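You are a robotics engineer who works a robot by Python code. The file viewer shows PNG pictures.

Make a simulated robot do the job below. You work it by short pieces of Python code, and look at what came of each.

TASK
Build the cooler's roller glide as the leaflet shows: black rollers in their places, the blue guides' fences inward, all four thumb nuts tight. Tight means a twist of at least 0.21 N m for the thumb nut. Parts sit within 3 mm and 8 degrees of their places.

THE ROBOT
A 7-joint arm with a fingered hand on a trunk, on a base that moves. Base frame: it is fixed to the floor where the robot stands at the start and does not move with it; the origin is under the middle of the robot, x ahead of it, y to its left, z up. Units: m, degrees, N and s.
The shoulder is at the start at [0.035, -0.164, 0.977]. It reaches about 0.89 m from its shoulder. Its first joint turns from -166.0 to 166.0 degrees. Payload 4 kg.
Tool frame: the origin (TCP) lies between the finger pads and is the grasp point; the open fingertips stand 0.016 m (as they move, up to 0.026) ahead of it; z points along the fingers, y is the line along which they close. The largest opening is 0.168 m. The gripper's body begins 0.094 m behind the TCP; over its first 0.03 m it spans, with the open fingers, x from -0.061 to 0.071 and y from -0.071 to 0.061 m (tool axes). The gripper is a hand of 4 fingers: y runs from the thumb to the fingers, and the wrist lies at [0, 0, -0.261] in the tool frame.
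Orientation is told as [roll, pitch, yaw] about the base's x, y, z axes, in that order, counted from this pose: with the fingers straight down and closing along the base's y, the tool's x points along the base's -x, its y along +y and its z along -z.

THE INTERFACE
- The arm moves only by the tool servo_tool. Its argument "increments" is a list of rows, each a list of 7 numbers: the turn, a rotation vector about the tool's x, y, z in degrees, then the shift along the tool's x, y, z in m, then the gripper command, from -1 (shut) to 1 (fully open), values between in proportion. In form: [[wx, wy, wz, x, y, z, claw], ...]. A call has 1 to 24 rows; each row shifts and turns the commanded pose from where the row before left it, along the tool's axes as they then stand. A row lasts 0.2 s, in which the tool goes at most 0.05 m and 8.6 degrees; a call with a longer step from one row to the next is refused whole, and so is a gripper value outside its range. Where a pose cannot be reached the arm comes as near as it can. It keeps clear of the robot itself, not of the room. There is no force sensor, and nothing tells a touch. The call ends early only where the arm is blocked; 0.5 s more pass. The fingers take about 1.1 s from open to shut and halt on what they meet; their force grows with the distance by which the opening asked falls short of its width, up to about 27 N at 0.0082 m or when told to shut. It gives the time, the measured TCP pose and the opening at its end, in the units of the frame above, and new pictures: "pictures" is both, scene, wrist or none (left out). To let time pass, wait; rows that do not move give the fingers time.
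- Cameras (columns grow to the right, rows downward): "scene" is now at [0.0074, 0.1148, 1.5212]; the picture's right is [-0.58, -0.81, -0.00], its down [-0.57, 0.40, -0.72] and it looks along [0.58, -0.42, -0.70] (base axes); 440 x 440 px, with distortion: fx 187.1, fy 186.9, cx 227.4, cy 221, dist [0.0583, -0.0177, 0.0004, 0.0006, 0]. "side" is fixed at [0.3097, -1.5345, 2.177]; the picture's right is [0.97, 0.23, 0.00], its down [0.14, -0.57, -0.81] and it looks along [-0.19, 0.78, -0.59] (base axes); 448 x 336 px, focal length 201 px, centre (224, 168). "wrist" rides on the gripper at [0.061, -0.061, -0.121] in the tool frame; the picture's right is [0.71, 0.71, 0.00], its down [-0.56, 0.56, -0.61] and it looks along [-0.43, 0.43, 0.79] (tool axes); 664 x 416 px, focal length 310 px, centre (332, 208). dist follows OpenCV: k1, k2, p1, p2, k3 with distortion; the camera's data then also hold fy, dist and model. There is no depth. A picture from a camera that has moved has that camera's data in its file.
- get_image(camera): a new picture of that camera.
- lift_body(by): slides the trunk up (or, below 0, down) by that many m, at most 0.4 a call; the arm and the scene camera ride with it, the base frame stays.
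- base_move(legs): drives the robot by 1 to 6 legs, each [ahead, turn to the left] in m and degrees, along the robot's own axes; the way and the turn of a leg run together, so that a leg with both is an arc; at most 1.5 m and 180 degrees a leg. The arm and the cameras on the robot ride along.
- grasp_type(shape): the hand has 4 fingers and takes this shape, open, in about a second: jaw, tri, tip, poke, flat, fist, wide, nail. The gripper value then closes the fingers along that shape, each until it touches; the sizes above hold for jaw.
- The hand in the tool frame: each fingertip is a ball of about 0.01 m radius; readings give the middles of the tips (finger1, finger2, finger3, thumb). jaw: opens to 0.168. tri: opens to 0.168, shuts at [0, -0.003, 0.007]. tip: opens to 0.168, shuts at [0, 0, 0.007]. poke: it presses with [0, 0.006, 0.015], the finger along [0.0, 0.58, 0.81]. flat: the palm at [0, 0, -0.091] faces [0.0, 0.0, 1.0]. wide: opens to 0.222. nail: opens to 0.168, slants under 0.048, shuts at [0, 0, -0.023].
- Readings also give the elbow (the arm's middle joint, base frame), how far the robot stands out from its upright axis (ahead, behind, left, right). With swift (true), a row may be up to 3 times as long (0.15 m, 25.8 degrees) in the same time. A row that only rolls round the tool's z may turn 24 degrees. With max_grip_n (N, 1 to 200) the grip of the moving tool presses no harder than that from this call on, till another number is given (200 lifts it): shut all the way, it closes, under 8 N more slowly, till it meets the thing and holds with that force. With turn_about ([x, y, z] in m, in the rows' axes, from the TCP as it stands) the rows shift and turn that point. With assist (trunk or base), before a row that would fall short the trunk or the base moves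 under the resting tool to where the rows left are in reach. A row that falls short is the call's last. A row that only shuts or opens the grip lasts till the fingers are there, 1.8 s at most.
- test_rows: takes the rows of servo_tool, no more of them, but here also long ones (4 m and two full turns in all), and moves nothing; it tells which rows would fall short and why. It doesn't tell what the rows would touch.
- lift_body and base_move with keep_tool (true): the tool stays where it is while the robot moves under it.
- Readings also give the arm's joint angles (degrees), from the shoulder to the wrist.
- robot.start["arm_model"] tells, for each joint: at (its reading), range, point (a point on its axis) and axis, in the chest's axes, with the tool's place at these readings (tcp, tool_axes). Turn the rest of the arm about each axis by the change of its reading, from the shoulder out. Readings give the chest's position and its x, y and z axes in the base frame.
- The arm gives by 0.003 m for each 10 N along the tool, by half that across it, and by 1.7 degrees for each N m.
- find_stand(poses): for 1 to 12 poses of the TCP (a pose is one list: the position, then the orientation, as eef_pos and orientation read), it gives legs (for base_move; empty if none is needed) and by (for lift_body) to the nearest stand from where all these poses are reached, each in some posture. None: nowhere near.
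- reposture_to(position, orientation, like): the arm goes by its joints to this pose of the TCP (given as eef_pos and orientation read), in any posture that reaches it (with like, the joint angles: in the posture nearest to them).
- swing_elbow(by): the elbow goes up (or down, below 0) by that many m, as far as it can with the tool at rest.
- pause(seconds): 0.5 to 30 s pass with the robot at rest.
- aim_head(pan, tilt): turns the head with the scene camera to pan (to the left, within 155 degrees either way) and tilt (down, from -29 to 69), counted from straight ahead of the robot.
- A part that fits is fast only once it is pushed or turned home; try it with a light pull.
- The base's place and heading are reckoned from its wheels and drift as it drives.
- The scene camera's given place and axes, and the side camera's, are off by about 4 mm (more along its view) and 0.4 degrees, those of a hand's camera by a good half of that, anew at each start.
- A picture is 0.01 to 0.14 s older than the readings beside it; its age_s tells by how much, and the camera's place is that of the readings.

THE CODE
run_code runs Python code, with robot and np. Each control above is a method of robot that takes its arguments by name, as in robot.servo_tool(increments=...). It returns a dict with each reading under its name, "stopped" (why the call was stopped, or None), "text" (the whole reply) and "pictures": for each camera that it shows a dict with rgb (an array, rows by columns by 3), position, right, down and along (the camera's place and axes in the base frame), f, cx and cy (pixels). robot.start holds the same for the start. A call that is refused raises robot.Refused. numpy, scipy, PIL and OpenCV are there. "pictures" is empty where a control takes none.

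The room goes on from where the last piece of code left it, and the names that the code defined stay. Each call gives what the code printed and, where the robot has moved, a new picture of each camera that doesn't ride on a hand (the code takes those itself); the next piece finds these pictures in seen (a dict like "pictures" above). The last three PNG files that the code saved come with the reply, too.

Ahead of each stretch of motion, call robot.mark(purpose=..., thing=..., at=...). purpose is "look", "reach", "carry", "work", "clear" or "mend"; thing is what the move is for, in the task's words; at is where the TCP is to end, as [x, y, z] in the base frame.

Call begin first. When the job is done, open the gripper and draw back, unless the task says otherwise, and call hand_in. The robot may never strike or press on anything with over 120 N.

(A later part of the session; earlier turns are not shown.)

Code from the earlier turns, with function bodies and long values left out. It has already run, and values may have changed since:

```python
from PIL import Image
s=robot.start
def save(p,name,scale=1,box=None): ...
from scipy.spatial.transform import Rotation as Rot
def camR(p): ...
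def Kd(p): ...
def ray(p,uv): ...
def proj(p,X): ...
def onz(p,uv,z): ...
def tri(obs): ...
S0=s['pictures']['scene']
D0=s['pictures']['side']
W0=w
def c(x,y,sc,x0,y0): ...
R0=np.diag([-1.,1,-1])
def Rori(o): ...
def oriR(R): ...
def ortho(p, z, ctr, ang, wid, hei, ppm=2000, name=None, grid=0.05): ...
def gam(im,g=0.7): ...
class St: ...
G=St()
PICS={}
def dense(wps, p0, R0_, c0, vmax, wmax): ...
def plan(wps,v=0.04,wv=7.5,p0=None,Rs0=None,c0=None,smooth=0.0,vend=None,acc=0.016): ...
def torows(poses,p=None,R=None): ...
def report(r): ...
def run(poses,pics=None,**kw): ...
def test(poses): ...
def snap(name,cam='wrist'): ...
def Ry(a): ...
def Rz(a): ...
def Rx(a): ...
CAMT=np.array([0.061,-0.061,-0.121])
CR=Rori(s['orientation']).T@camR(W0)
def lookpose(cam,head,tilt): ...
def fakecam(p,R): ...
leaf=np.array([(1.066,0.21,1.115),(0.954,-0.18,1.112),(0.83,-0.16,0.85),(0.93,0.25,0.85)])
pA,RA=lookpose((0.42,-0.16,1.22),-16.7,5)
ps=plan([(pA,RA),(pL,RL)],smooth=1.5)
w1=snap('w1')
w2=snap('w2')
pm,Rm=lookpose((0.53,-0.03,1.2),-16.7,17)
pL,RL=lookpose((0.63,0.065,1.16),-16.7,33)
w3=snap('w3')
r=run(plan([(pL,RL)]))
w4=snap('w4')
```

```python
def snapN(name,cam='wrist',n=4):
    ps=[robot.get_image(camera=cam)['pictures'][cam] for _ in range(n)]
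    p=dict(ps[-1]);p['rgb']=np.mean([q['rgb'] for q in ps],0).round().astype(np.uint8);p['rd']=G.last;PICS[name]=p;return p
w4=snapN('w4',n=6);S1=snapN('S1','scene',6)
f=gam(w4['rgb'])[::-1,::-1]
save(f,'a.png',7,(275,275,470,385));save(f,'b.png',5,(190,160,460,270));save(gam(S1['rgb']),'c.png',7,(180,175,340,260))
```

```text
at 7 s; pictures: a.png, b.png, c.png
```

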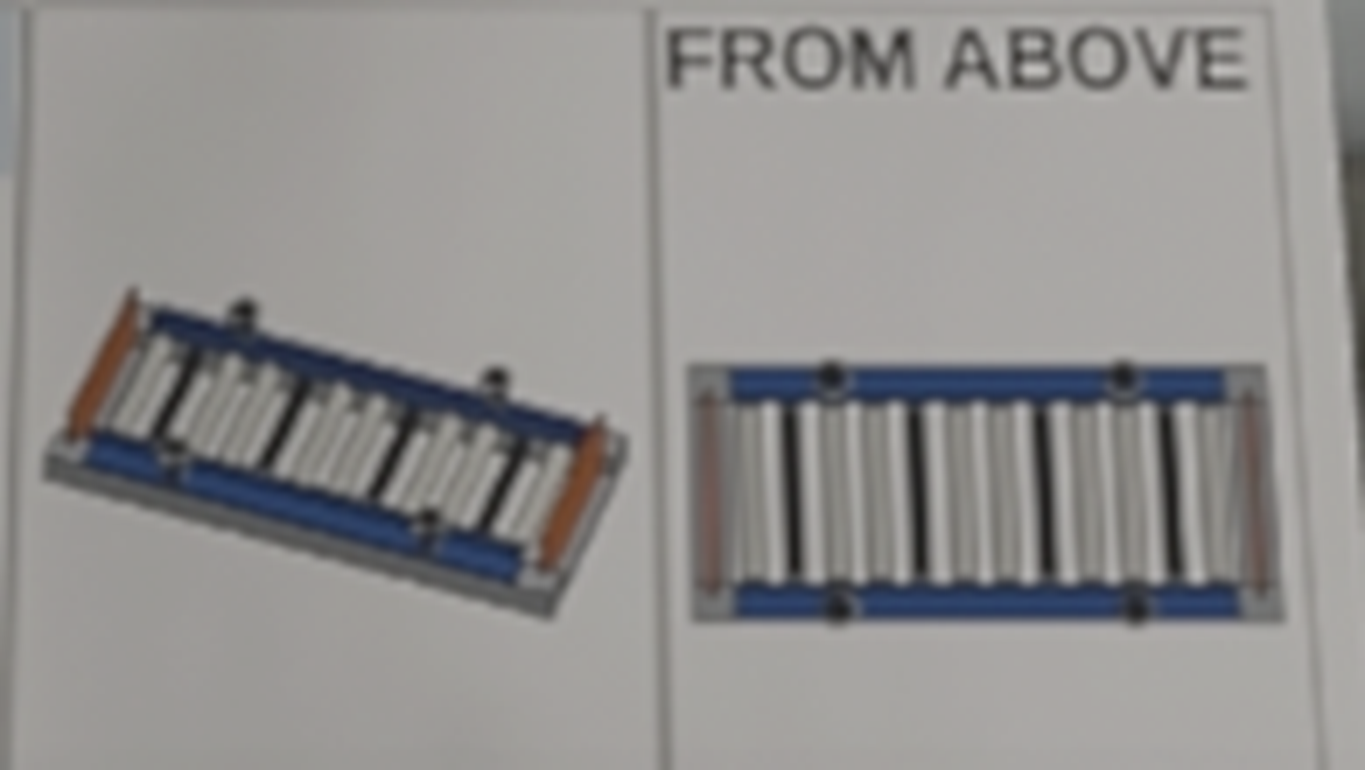

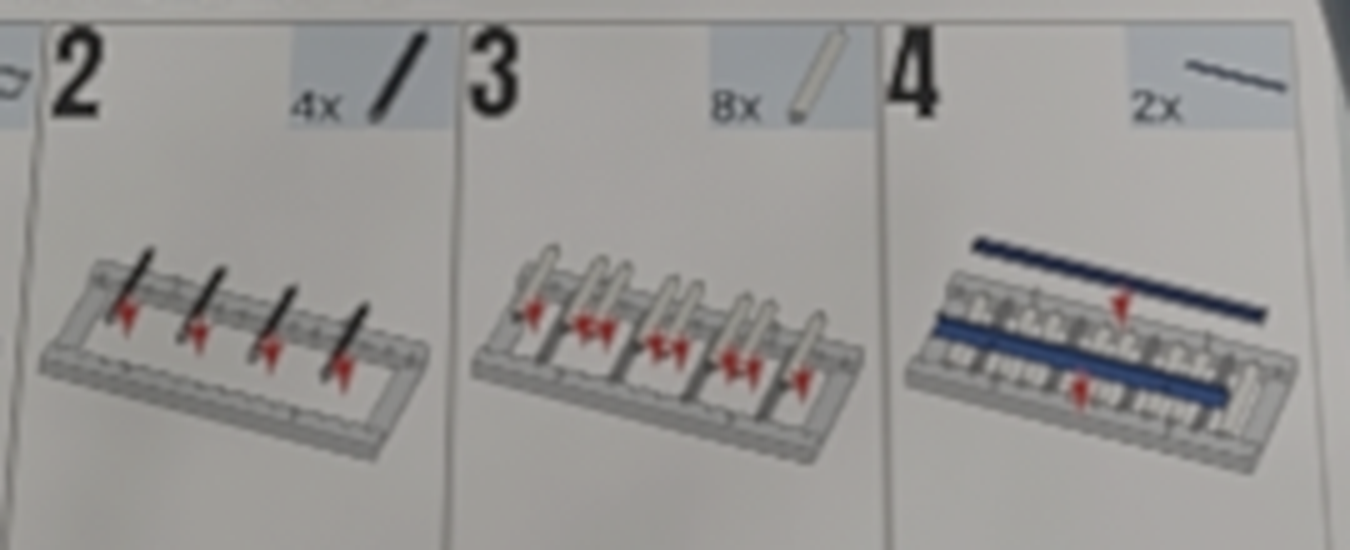

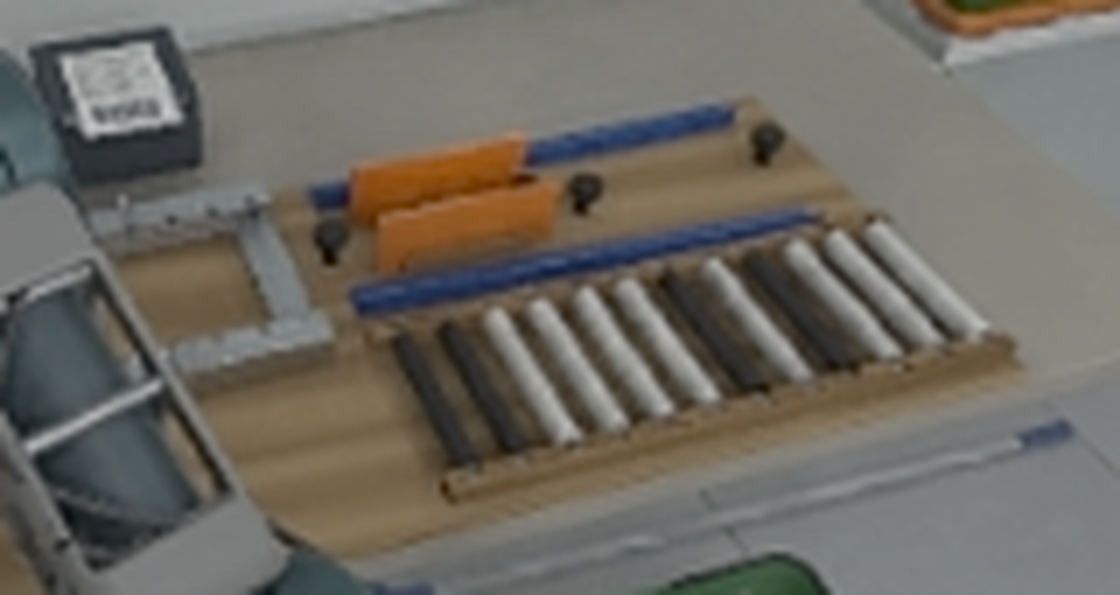

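```python
from PIL import ImageDraw
def zoom(p,box,sc,name,pts=None,segs=None,g=0.7,tick=10):
    x0,y0,x1,y1=[int(b) for b in box]
    im=Image.fromarray(gam(p['rgb'],g)).crop((x0,y0,x1,y1)).resize(((x1-x0)*sc,(y1-y0)*sc),Image.BICUBIC)
    d=ImageDraw.Draw(im)
    f=lambda uv:((uv[0]-x0+.5)*sc-.5,(uv[1]-y0+.5)*sc-.5)
    if tick:
        for x in range((x0//tick+1)*tick,x1,tick):
            X=f((x,0))[0];d.line([(X,0),(X,6)],fill='yellow');d.text((X-8,7),str(x),fill='yellow')
        for y in range((y0//tick+1)*tick,y1,tick):
            Y=f((0,y))[1];d.line([(0,Y),(6,Y)],fill='yellow');d.text((8,Y-5),str(y),fill='yellow')
    if pts is not None:
        for uv in proj(p,np.array(pts,float).reshape(-1,3)):
            X,Y=f(uv);d.line([(X-3,Y),(X+3,Y)],fill='red');d.line([(X,Y-3),(X,Y+3)],fill='red')
    if segs is not None:
        for sg in segs:
            uv=proj(p,np.array(sg,float));d.line([f(q) for q in uv],fill=(0,255,0))
    if name: im.save(name)
    return im
zoom(w2,(230,70,400,230),8,'a.png');zoom(w2,(390,70,560,230),8,'b.png');zoom(w3,(340,60,530,140),7,'c.png');
```

```text
at 7 s; pictures: a.png, b.png, c.png
```

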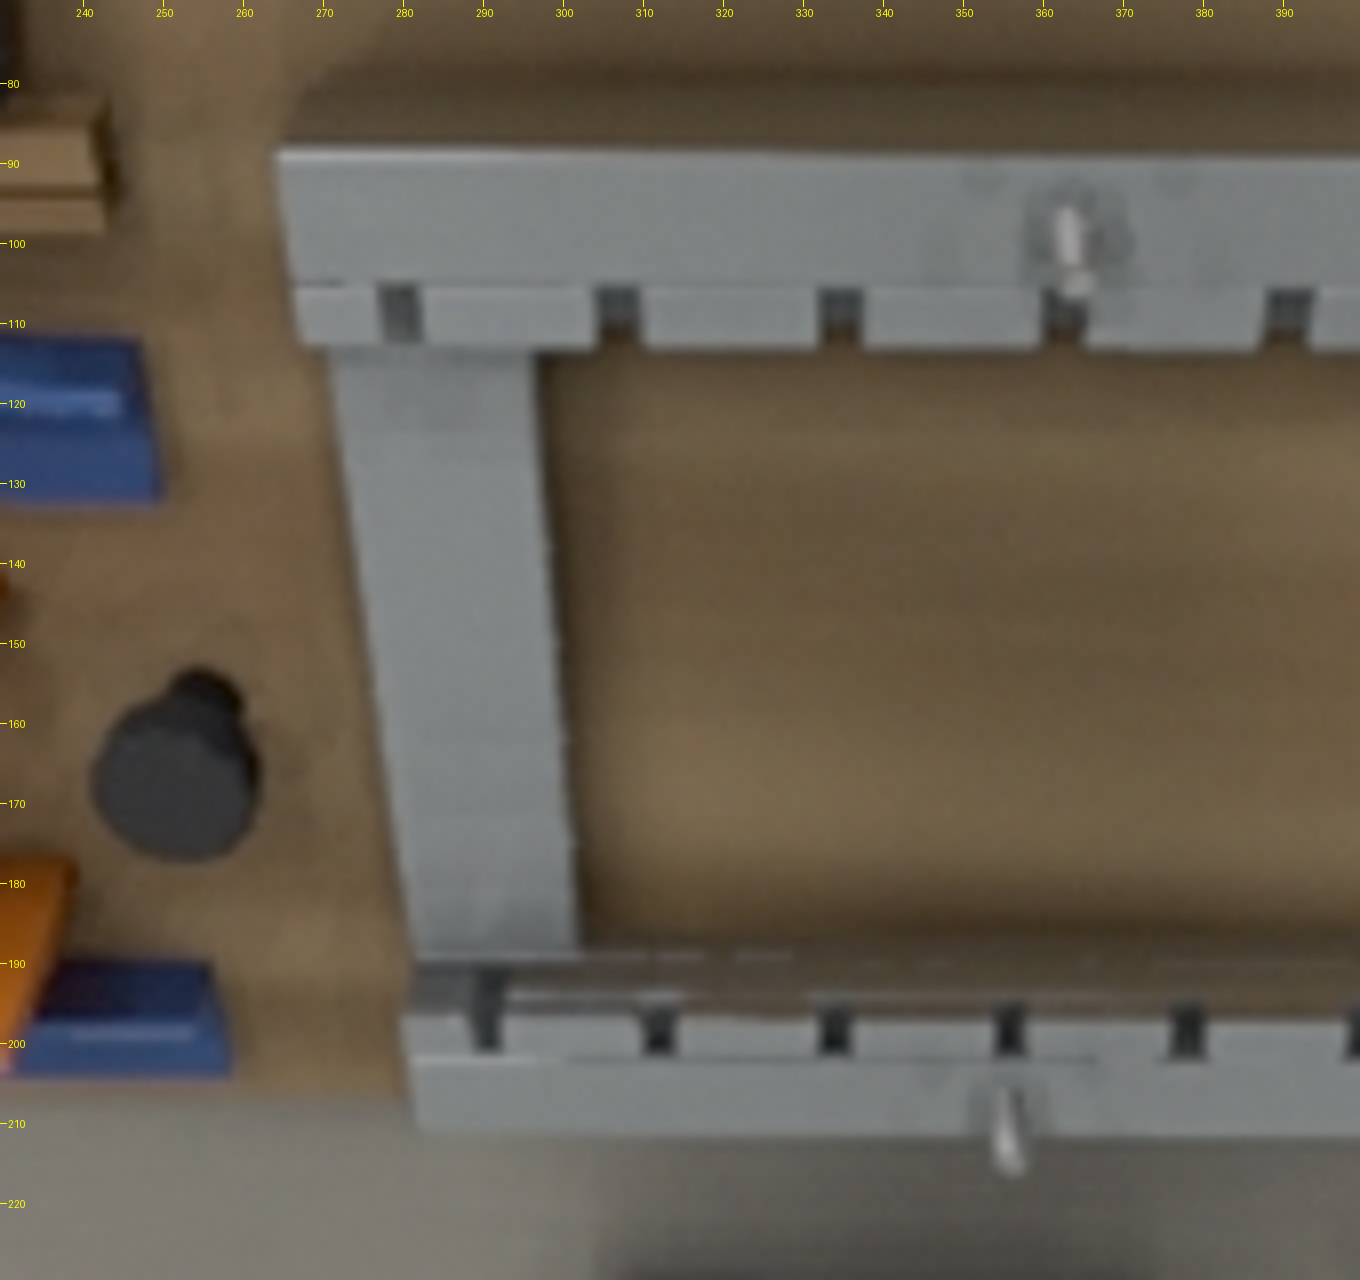

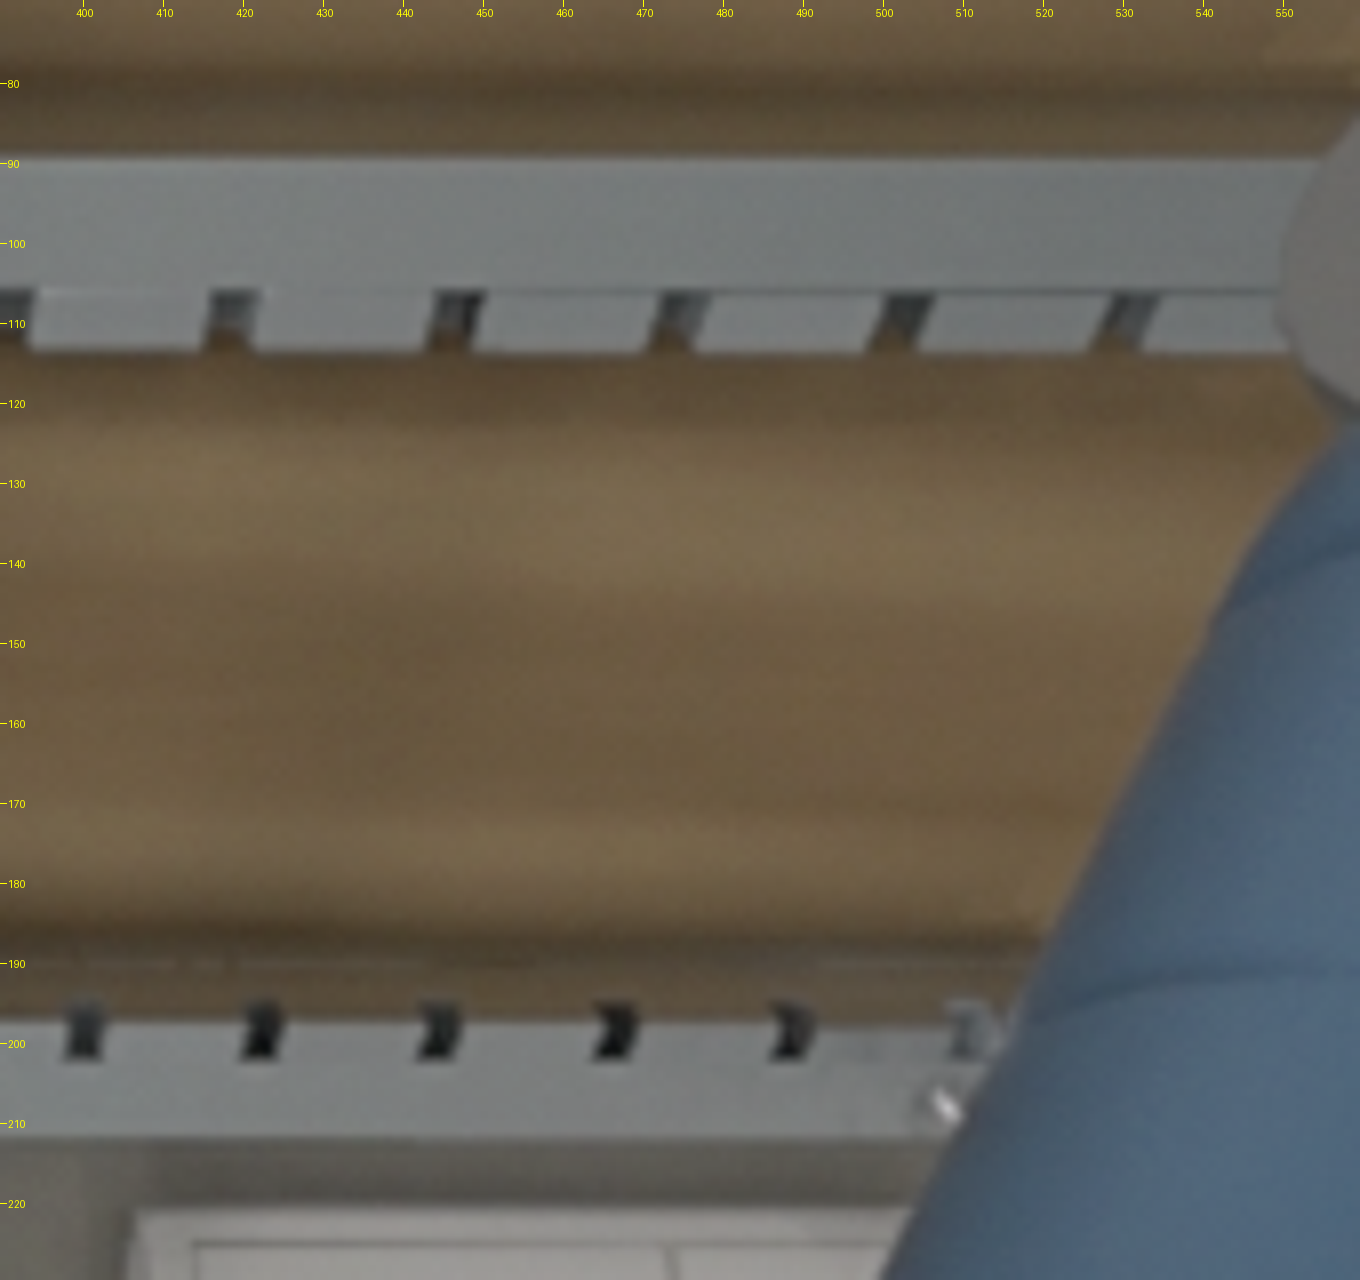

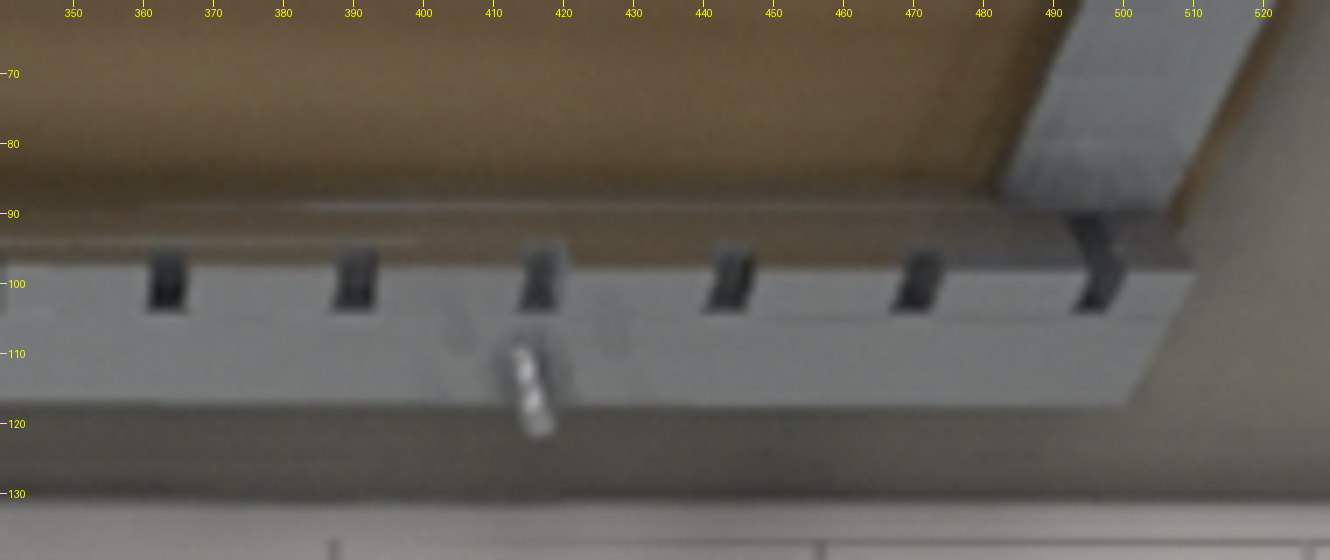

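```python
zoom(w3,(170,60,350,140),7,'a.png');zoom(w1,(190,190,350,360),8,'b.png');zoom(w1,(170,10,320,200),7,'c.png');
```

```text
at 7 s; pictures: a.png, b.png, c.png
```

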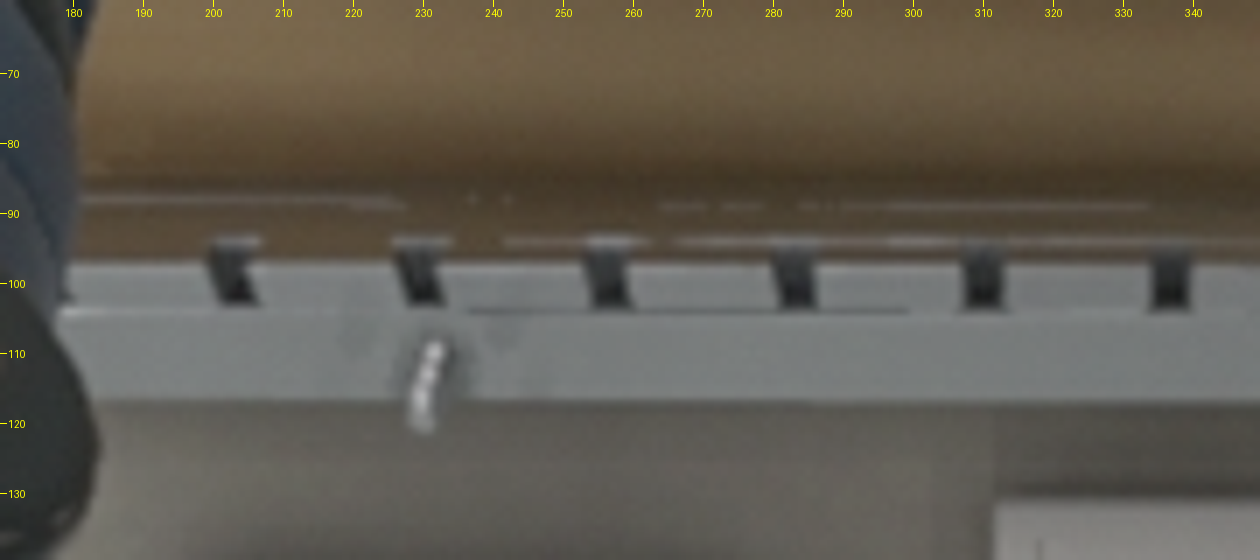

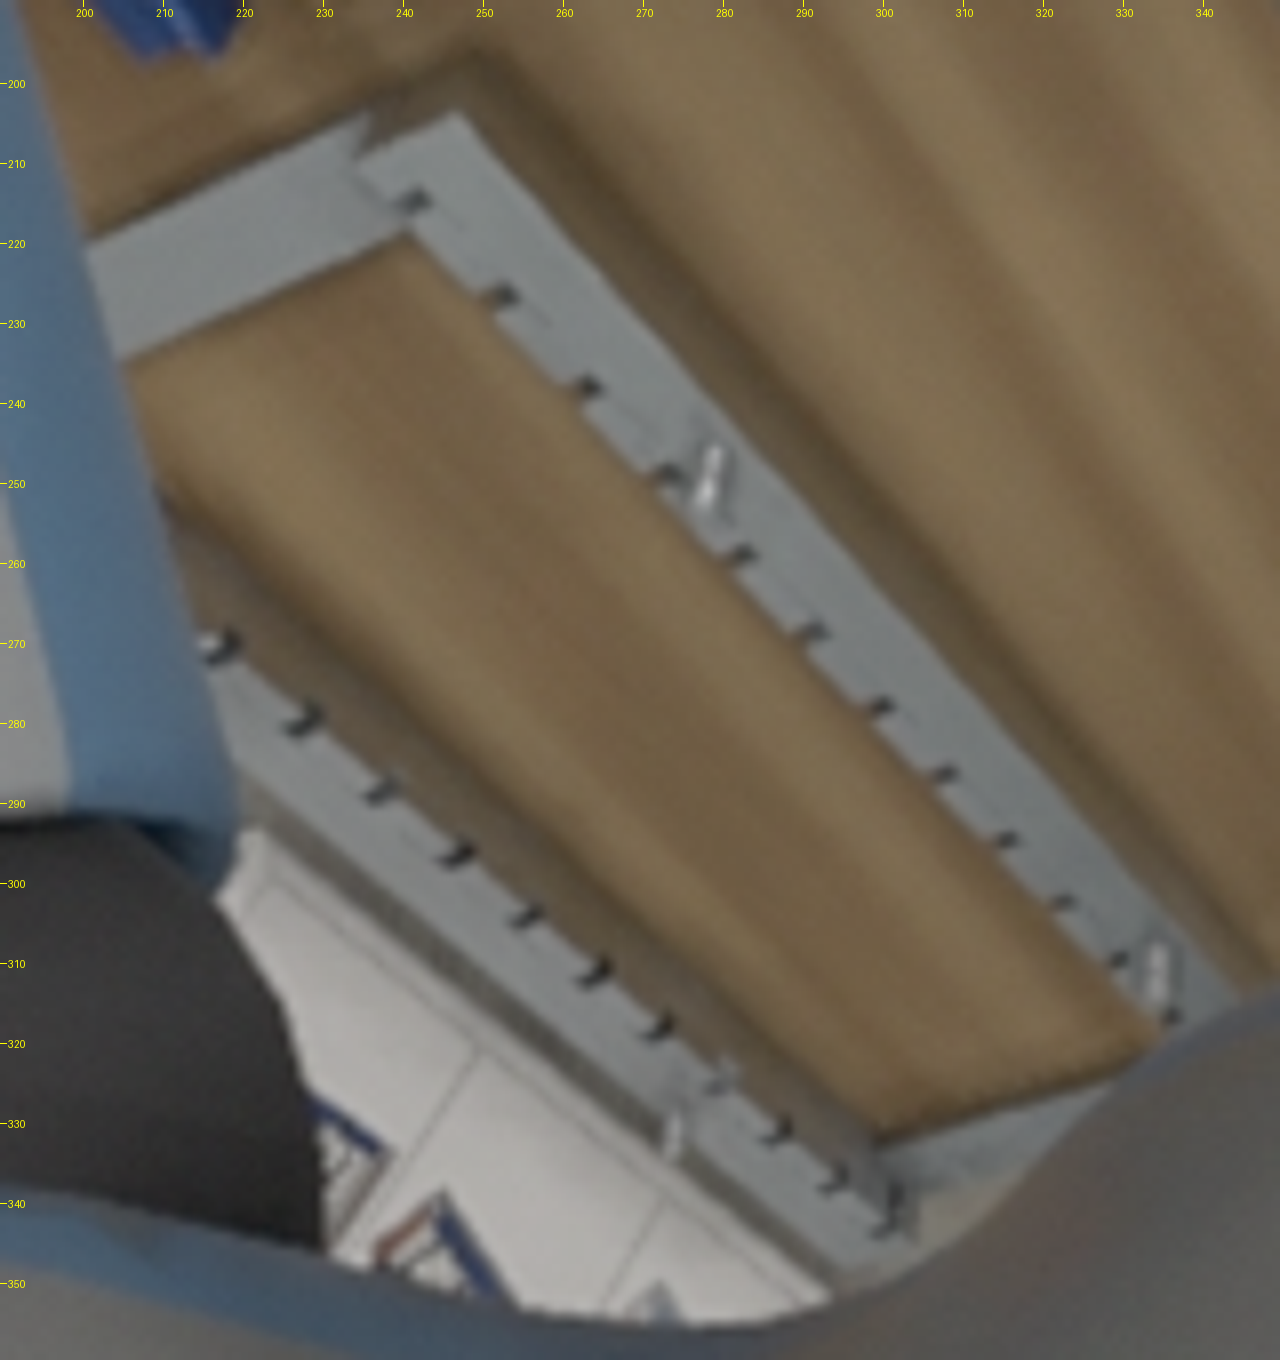

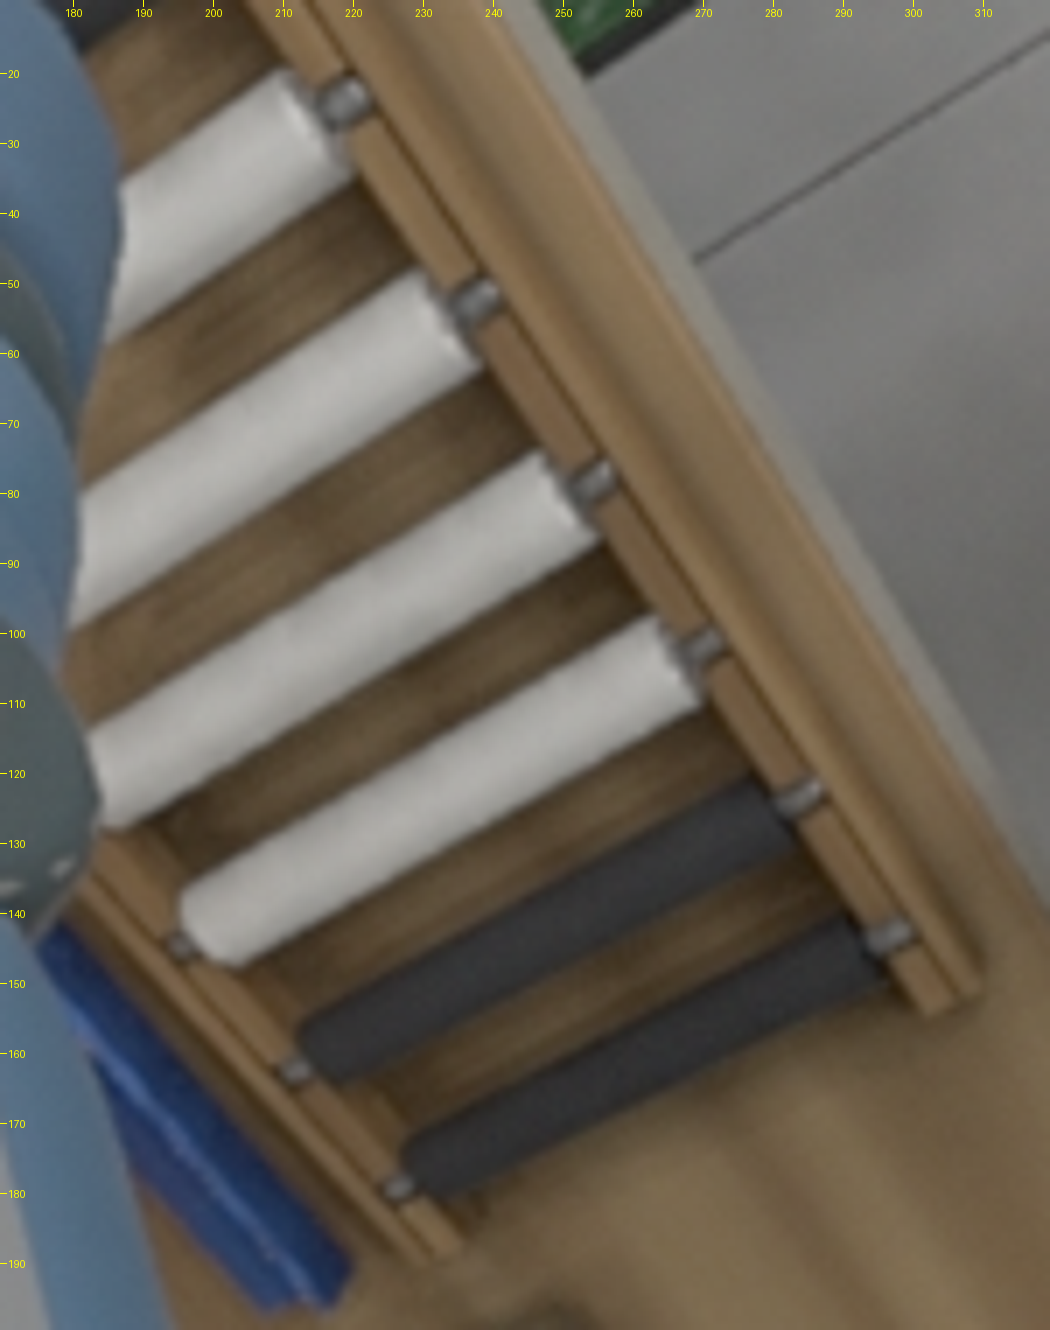

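```python
from scipy.optimize import least_squares
OBS=[]  # (picname, key, uv)
def add(pn,box,sc,d):
    for k,(x,y) in d.items(): OBS.append((pn,k,c(x,y,sc,*box)))
add('w2',(230,70),8,{('co',1,-1):(275,148),('ci',1,-1):(298,345),('ci',1,1):(402,1016),('co',1,1):(417,1132),
 **{('sb',13-i,-1):q for i,q in enumerate([(398,285),(617,286),(841,287),(1064,288),(1291,289)])},
 **{('sb',13-i,1):q for i,q in enumerate([(487,1053),(660,1055),(835,1057),(1010,1059),(1186,1060)])},
 ('st',1,-1):(1077,283),('st',1,1):(1011,1162)})
add('w2',(390,70),8,{**{('sb',8-i,-1):q for i,q in enumerate([(235,290),(461,291),(687,292),(913,293),(1140,294)])},
 **{('sb',8-i,1):q for i,q in enumerate([(82,1061),(259,1061),(435,1061),(612,1061),(788,1061),(964,1061)])}})
add('w3',(340,60),7,{**{('sb',i,1):q for i,q in enumerate([(1092,313),(911,313),(725,313),(538,312),(353,312),(167,312)])},('ci',-1,1):(1195,270),('co',-1,1):(1125,406),('st',-1,1):(540,425)})
add('w3',(170,60),7,{**{('sb',6+i,1):q for i,q in enumerate([(1170,311),(984,310),(798,309),(613,308),(426,307),(240,306)])},('st',1,1):(421,420)})
add('w1',(190,190),8,{('co',1,-1):(456,110),('ci',1,-1):(350,163),**{('sc',13-i,-1):q for i,q in enumerate([(412,202),(500,298),(585,389),(665,475),(740,555),(811,633),(878,708),(942,775),(1004,841),(1060,903),(1116,962),(1169,1018)])},('st',1,-1):(705,500),('st',-1,-1):(1158,1005),('st',-1,1):(672,1152),('co',-1,1):(848,1270)})
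FP=dict(x=0.65,y=-0.05,th=-16.7,zt=0.87,pitch=0.033,bi=0.065,bs=0.075,bo=0.095,L=0.225,sa=0.115,sb=0.085,sh=0.02)
def fpt(k,F):
    t=k[0]
    if t=='co': q=(k[1]*F['L'],k[2]*F['bo'],0)
    elif t=='ci': q=(k[1]*F['L'],k[2]*F['bi'],0)
    elif t=='sb': q=((k[1]-6.5)*F['pitch'],k[2]*F['bs'],0)
    elif t=='si': q=((k[1]-6.5)*F['pitch'],k[2]*F['bi'],0)
    elif t=='sc': q=((k[1]-6.5)*F['pitch'],k[2]*(F['bs']+F['bi'])/2,0)
    elif t=='st': q=(k[1]*F['sa'],k[2]*F['sb'],F['sh'])
    return F2W(q,F)
def F2W(q,F):
    a=np.radians(F['th']);q=np.array(q,float)
    M=np.array([[np.sin(a),np.cos(a),0],[-np.cos(a),np.sin(a),0],[0,0,1]])
    return q@M.T+np.array([F['x'],F['y'],F['zt']])
def W2F(X,F):
    a=np.radians(F['th'])
    M=np.array([[np.sin(a),np.cos(a),0],[-np.cos(a),np.sin(a),0],[0,0,1]])
    return (np.array(X,float)-np.array([F['x'],F['y'],F['zt']]))@M
def adj(p,he,d=None):
    M=camR(p);pos=p['position']+M@he[:3];M=M@Rot.from_rotvec(he[3:6]).as_matrix()
    if d is not None: pos=pos+d[:3];M=Rot.from_rotvec(d[3:]).as_matrix()@M
    q=dict(p);q.update(position=pos,right=M[:,0],down=M[:,1],along=M[:,2],cx=p['cx']-PP,cy=p['cy']-PP);return q
PP=0.5
def ba(names):
    keys=list(FP);n=len(keys)
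    def res(x,show=False):
        F=dict(zip(keys,x[:n]));he=x[n:n+6];out=[]
        cams={nm:adj(PICS[nm],he,x[n+6+6*i:n+12+6*i]) for i,nm in enumerate(names)}
        for pn,k,uv in OBS:
            if pn in cams:
                e=proj(cams[pn],fpt(k,F))-uv;out+=list(e/0.3)
                if show and abs(e).max()>0.5: print(pn,k,e)
        out+=list(he[:3]/0.002)+list(he[3:]/np.radians(0.25))
        d=x[n+6:].reshape(-1,6);out+=list((d[:,:3]/0.0005).ravel())+list((d[:,3:]/np.radians(0.08)).ravel())
        return np.array(out)
    x0=np.r_[[FP[k] for k in keys],np.zeros(6+6*len(names))]
    r=least_squares(res,x0,x_scale='jac',loss='soft_l1');res(r.x,True)
    sd=np.sqrt(np.diag(np.linalg.inv(r.jac.T@r.jac)))
    for k,v,e in zip(keys,r.x,sd): print(k,round(v,4),round(e,4),end=' | ')
    print('\nhe',r.x[n:n+3]*1000,np.degrees(r.x[n+3:n+6]),sd[n:n+3]*1000,np.degrees(sd[n+3:n+6]));print(r.x[n+6:].reshape(-1,6)*[1e3,1e3,1e3,57.3,57.3,57.3])
    return dict(zip(keys,r.x[:n])),r.x[n:n+6]
F,HE=ba(['w1','w2','w3'])
for nm in ['w1','w2','w3','w4']:
    p=PICS[nm];rd=p['rd'];R=Rori(rd['orientation']);print(nm,R.T@(p['position']-rd['eef_pos']),np.degrees(Rot.from_matrix(CR.T@R.T@camR(p)).as_rotvec()))
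```

```text
w2 ('ci', 1, -1) [ 0.5921 -0.0514]
w2 ('sb', 13, -1) [-0.7098  0.1226]
w2 ('st', 1, -1) [ 0.228  -0.5552]
w3 ('ci', -1, 1) [ 0.9014 -0.0598]
w1 ('st', 1, -1) [-0.3409  1.1901]
x 0.6782 0.0019 | y -0.0834 0.0021 | th -16.7929 0.2032 | zt 0.8818 0.0037 | pitch 0.0322 0.0002 | bi 0.0646 0.0004 | bs 0.0735 0.0004 | bo 0.0932 0.0006 | L 0.2235 0.0012 | sa 0.1129 0.0007 | sb 0.083 0.0006 | sh 0.0179 0.0005 | 
he [ 1.3161 -1.4697 -1.8067] [ 0.0888 -0.2757  0.0108] [1.8916 2.2486 2.424 ] [0.1046 0.1638 0.1498]
[[-0.0294 -0.1616  0.1216  0.003  -0.0416 -0.0198]
 [ 0.2424  0.5169 -0.395   0.0239  0.0452 -0.0347]
 [-0.2039 -0.2256  0.2077 -0.0117 -0.0044  0.043 ]]
w1 [ 0.0613 -0.0594 -0.1222] [-0.0003  0.002  -0.002 ]
w2 [ 0.0617 -0.0627 -0.1209] [-0.062  -0.1293 -0.037 ]
w3 [ 0.0632 -0.0602 -0.1202] [ 0.0202 -0.0785  0.0756]
w4 [ 0.0615 -0.0601 -0.1225] [ 0.0627 -0.0782 -0.1205]
at 7 s; pictures: none, as the robot has not moved
```

```python
def tcp_of(p):
    R=camR(p)@CR.T;return p['position']-R@CAMT,R
for nm,(pc,Rc) in dict(w1=(np.array(s['eef_pos']),Rori(s['orientation'])),w2=(pA,RA),w3=(pm,Rm),w4=(pL,RL)).items():
    t,R=tcp_of(PICS[nm]);print(nm,(t-pc)*1000,np.degrees(Rot.from_matrix(R@Rc.T).as_rotvec()),(np.array(PICS[nm]['rd']['eef_pos'])-pc)*1000)
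AM=s['arm_model']
def fk(J,rd):
    R=np.eye(3);t=np.zeros(3);pts=[]
    for i in range(7):
        a=np.array(AM['axis'][i]);a=a/np.linalg.norm(a);q=np.array(AM['point'][i])
        pts.append(R@q+t)
        Ri=Rot.from_rotvec(a*np.radians(J[i]-AM['at'][i])).as_matrix()
        t=t+R@(q-Ri@q);R=R@Ri
    C=np.array(rd['chest axes']).T;cp=np.array(rd['chest position'])
    return C@(R@np.array(AM['tcp'])+t)+cp,C@R@np.array(AM['tool_axes']).T,np.array(pts)@C.T+cp
for nm,pc in dict(w1=np.array(s['eef_pos']),w2=pA,w3=pm,w4=pL).items():
    rd=PICS[nm]['rd'];print(nm,(fk(rd['joint angles'],rd)[0]-pc)*1000,rd['chest position'],rd['robot x, y, heading'])
print([robot.get_image(camera='wrist')['pictures']['wrist']['position'] for _ in range(3)])
A=lambda nm:adj(PICS[nm],HE)
print('axle far 1',tri([(A('w1'),c(398,1187,7,170,10)),(A('w2'),c(449,180,2,0,0))]))
print('axle far 2',tri([(A('w1'),c(292,1071,7,170,10)),(A('w2'),c(386,180,2,0,0))]))
print('nut',tri([(A('w2'),c(172,785,8,230,70)),(A('w3'),(663-c(1165,720,2,0,0)[0],415-c(1165,720,2,0,0)[1]))]))
print('leaf',tri([(A('w2'),c(137,1212,8,390,70)),(A('w3'),c(997,500,7,170,60)),(A('w4'),(663-c(948,820,2,0,0)[0],415-c(948,820,2,0,0)[1]))]))
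print('base corner',onz(W0,c(890,245,2,0,0),0.25))
for uv in [(585,188),(767,138),(331,236)]: print(onz(S1,c(*uv,7,180,175),0.875))
```

```text
w1 [-0.303   1.6152  1.2072] [0.0005 0.     0.0028] [0. 0. 0.]
w2 [-1.3327 -0.5129  2.5811] [-0.217   0.2014  0.1339] [0.4849 0.0259 2.7209]
w3 [-1.3068  2.2287  1.5558] [-0.1724  0.0236  0.0512] [-1.2029  0.1725  2.6908]
w4 [-0.9368  3.1653  2.3347] [-0.0379  0.2993  0.2171] [-0.5199  2.2279  1.0947]
w1 [-0.1401 -0.2134  1.9243] [0.0004, -0.0005, 1.0574] [0.0054, 0.0055, 0.2]
w2 [ 0.2101 -0.1928  3.0556] [0.0003, -0.0006, 1.0577] [0.0054, 0.0055, 0.2]
w3 [-0.2153  0.3397  2.5919] [0.0003, -0.0005, 1.0578] [0.0054, 0.0055, 0.2]
w4 [-1.9617  2.8323  0.9843] [-0.0011, 0.0007, 1.0573] [0.0054, 0.0055, 0.2]
[array([0.6292, 0.0677, 1.163 ]), array([0.6292, 0.0677, 1.163 ]), array([0.6292, 0.0677, 1.163 ])]
axle far 1 (array([ 0.5171, -0.32  ,  0.868 ]), [array([-0.4,  0.1]), array([ 0.1, -0.6])])
axle far 2 (array([ 0.5066, -0.3545,  0.8691]), [array([-0.3,  0.1]), array([ 0.1, -0.4])])
nut (array([ 0.6186, -0.3343,  0.8796]), [array([ 0.1, -0.4]), array([-0. ,  0.5])])
leaf (array([ 0.8135, -0.145 ,  0.8477]), [array([ 0.4, -0.4]), array([-0.8,  1. ]), array([ 0.4, -0.9])])
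base corner [0.2226 0.2007 0.25  ]
[ 0.5623 -0.5237  0.875 ]
[ 0.524  -0.6907  0.875 ]
[ 0.6314 -0.3258  0.875 ]
at 7 s; pictures: none, as the robot has not moved
```

```python
# true start of the commanded pose
Rm0=Rori(s['orientation']);pm0=np.array(s['eef_pos']);pt0=np.array([0.2609,-0.3318,1.1807])
Dq=R0@Rm0.T
G.p=pt0+Dq@(G.p-pm0);G.R=Dq@G.R
YW=-61.8
poses=[[0.511,-0.698,0.885,0,0,YW],[0.34,-0.67,0.885,0,0,YW],[*F2W((-0.21,0,0.06),F),0,0,YW],[*F2W((-0.113,0.083,0.05),F),0,0,YW],[0.63,-0.52,0.88,0,0,YW],[0.45,-0.3,0.885,0,0,YW],[0.511,-0.698,0.96,0,0,YW]]
poses=[[float(x) for x in p] for p in poses]
print(robot.find_stand(poses=poses)['text'])
for p in poses: print(p,robot.find_stand(poses=[p])['text'])
```

```text
legs: [[0.0, -26.6], [0.1677, 0.0], [0.0, -3.4]]
by: 0.0
[0.511, -0.698, 0.885, 0.0, 0.0, -61.8] legs: [[0.0, 78.7], [-0.3824, 0.0], [0.0, -78.7]]
by: 0.0
[0.34, -0.67, 0.885, 0.0, 0.0, -61.8] legs: [[0.0, -90.0], [0.225, 0.0], [0.0, 90.0]]
by: 0.0
[0.7388835073567415, 0.11768924149381317, 0.9418313956088373, 0.0, 0.0, -61.8] legs: [[0.075, 0.0]]
by: 0.0
[0.7903194145105197, 0.0008459812890932034, 0.9318313956088373, 0.0, 0.0, -61.8] legs: [[0.15, 0.0]]
by: 0.0
[0.63, -0.52, 0.88, 0.0, 0.0, -61.8] legs: [[0.0, -45.0], [0.2121, 0.0], [0.0, 45.0]]
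by: 0.0
[0.45, -0.3, 0.885, 0.0, 0.0, -61.8] legs: []
by: 0.0
[0.511, -0.698, 0.96, 0.0, 0.0, -61.8] legs: [[0.0, -90.0], [0.3, 0.0], [0.0, 75.0]]
by: 0.0
at 7 s; pictures: scene, side
```

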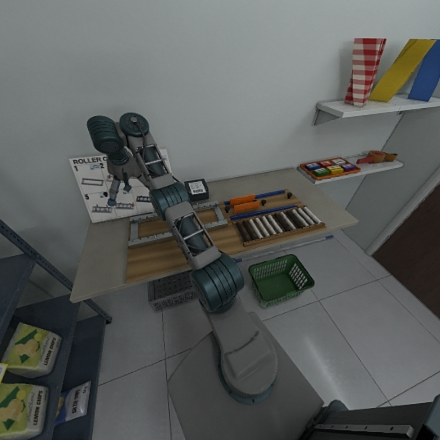

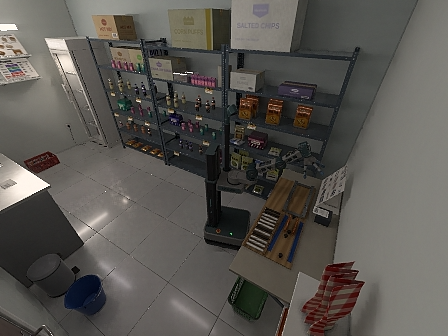

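```python
im=ortho(S1,0.0,(0.4,-0.1),0,2.0,1.6,600);im=Image.fromarray(gam(im));d=ImageDraw.Draw(im)
def tp(x,y): return (600+(-(y+0.1))*600,480-(x-0.4)*600)
for x in np.arange(-0.4,1.3,0.2): d.line([tp(x,0.9),tp(x,-1.1)],fill=(255,255,0));d.text(tp(x,0.88),'%.1f'%x)
for y in np.arange(-1,0.9,0.2): d.line([tp(-0.4,y),tp(1.2,y)],fill=(255,255,0));d.text(tp(1.18,y),'%.1f'%y)
im.save('a.png')
zoom(S1,(130,230,350,440),5,'b.png',tick=20)
zoom(D0,(190,130,300,330),6,'c.png',tick=20);
```

```text
at 7 s; pictures: a.png, b.png, c.png
```

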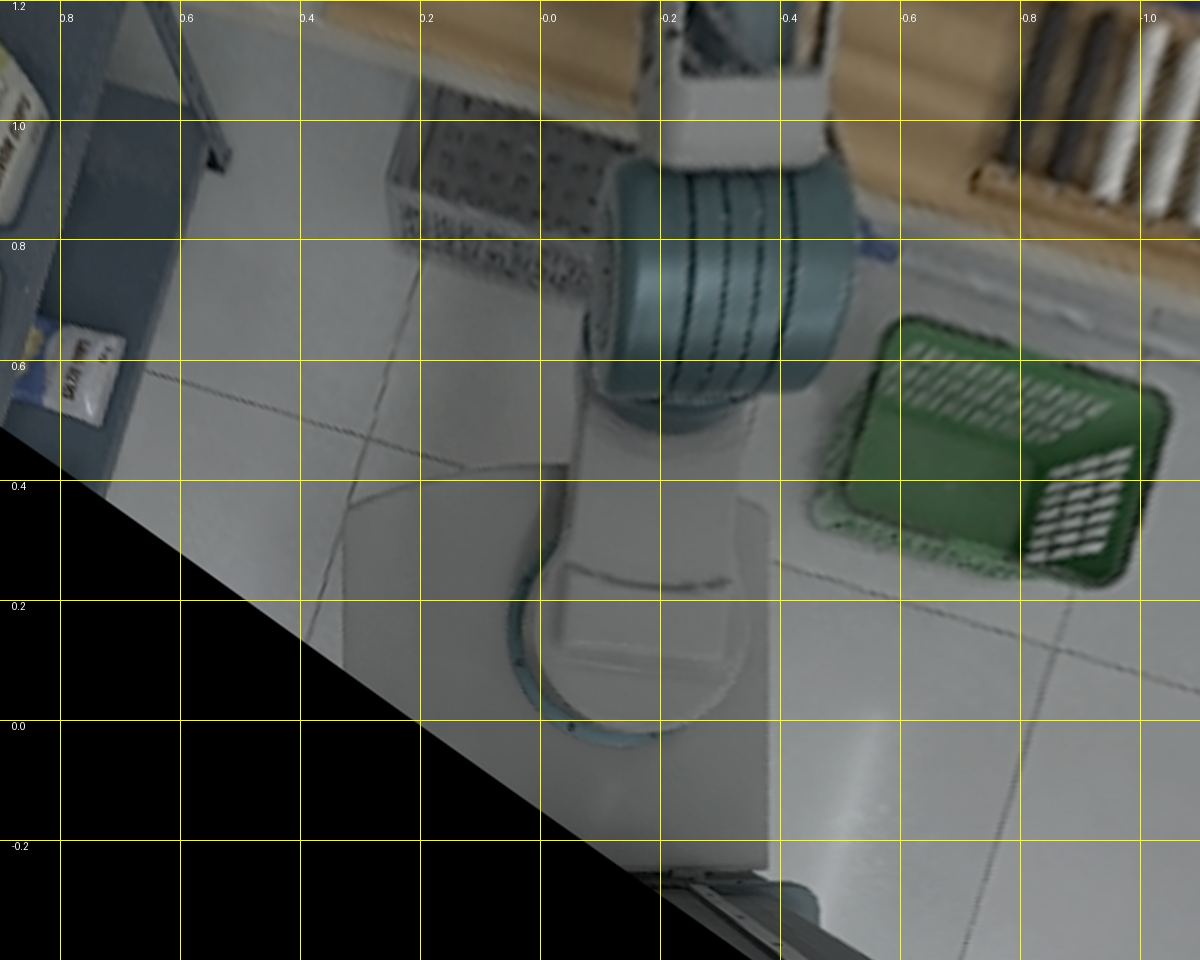

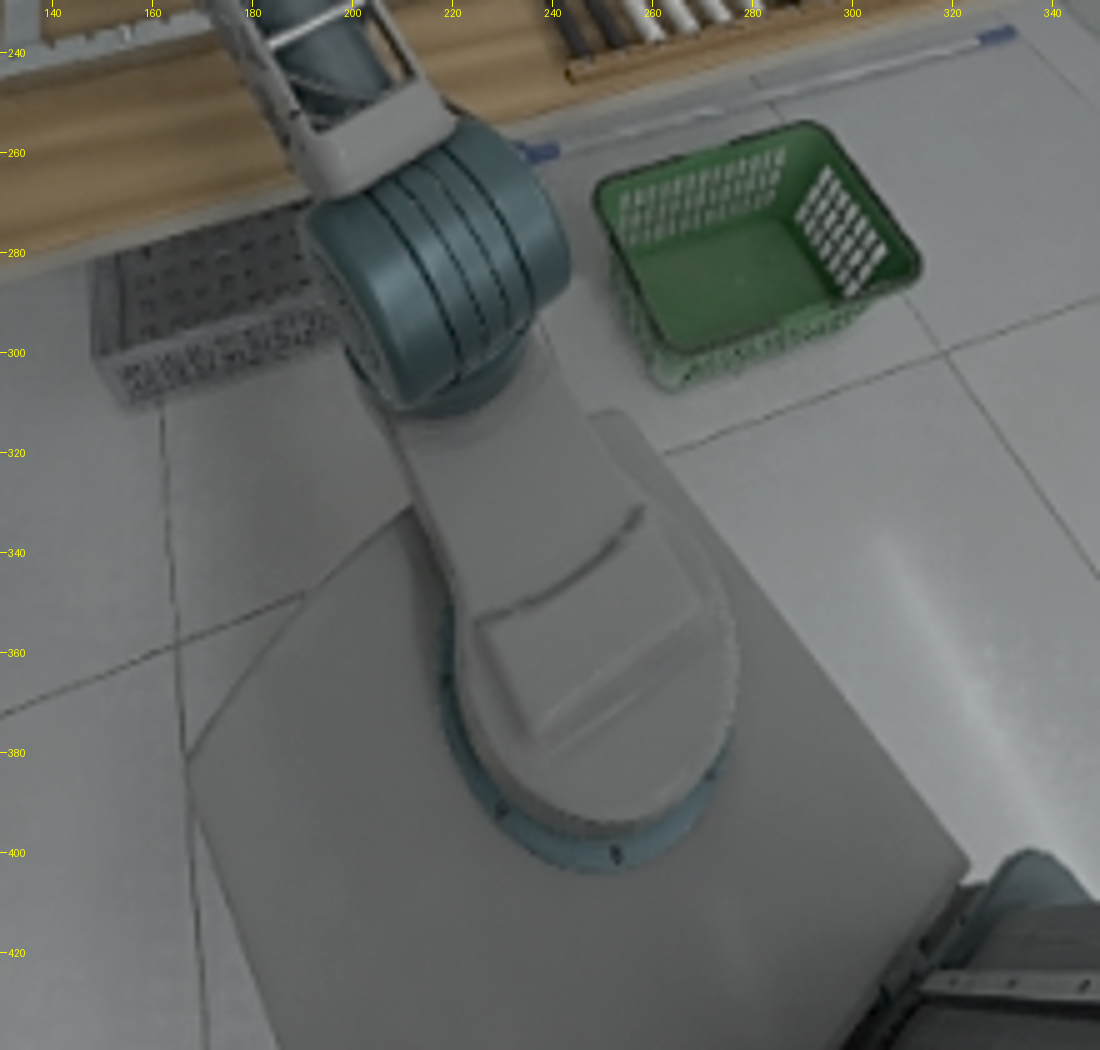

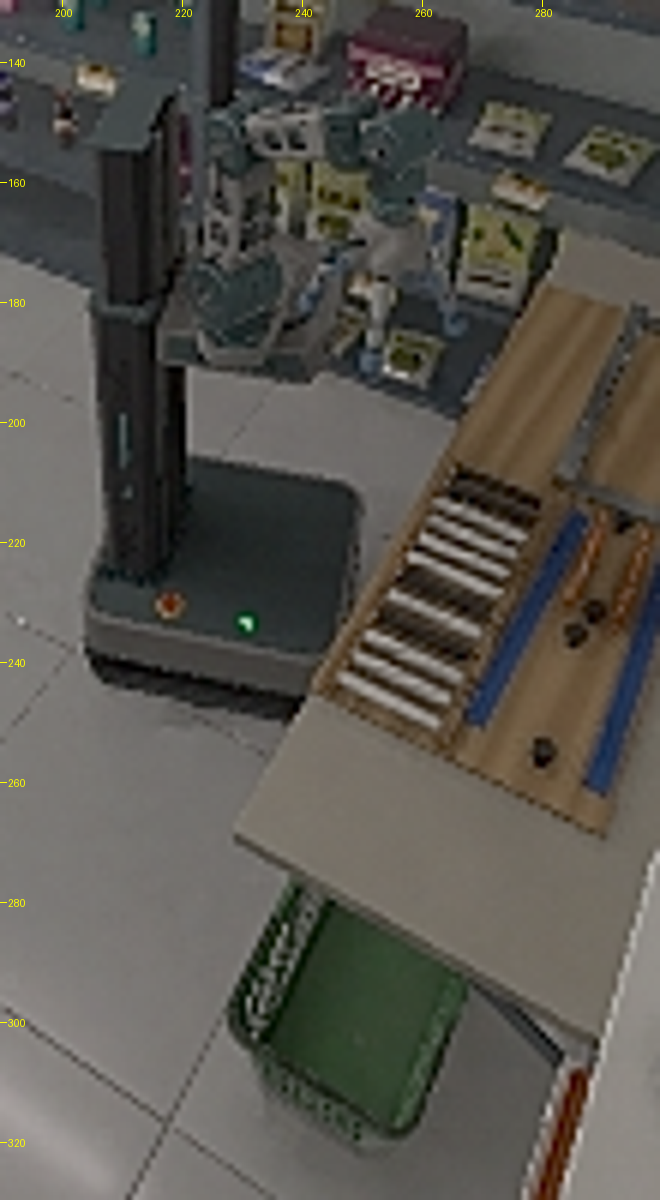

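```python
print('plate',tri([(S1,c(610,410,5,130,230)),(D0,c(305,372,6,190,130))]))
def RT(yaw): return Rz(yaw)@R0
P1=np.array([0.3605,0.002,1.03])
ps=plan([((0.66,0.02,1.10),Rz(-10)@Ry(-15)@Rz(-45)@R0),(P1,RT(-26.8))],smooth=2)
test(ps)
robot.mark(purpose='reach',thing='black roller',at=[0.45,-0.30,0.885])
r=run(ps)
w5=snapN('w5')
save(gam(w5['rgb']),'a.png',2)
```

```text
plate (array([ 0.1467, -0.1   ,  0.8479]), [array([3.8, 3.5]), array([ 1.6, -0.2])])
every row is in reach
fingertips at the last pose, as now bent (base frame): [[0.249, 0.059, 1.043], [0.402, 0.086, 1.023], [0.471, -0.053, 1.043], [0.318, -0.08, 1.023]]
t 10.0 pos [0.3609, 0.0039, 1.0297] ori [0.1, -0.1, -26.8] open 0.1678 err mm [ 0.4  1.9 -0.3] deg [ 0.04 -0.13  0.  ] J [121.7, -132.1, 33.9, 56.0, -74.9, 90.0, 22.2]
at 10 s; pictures: scene, side, a.png
```

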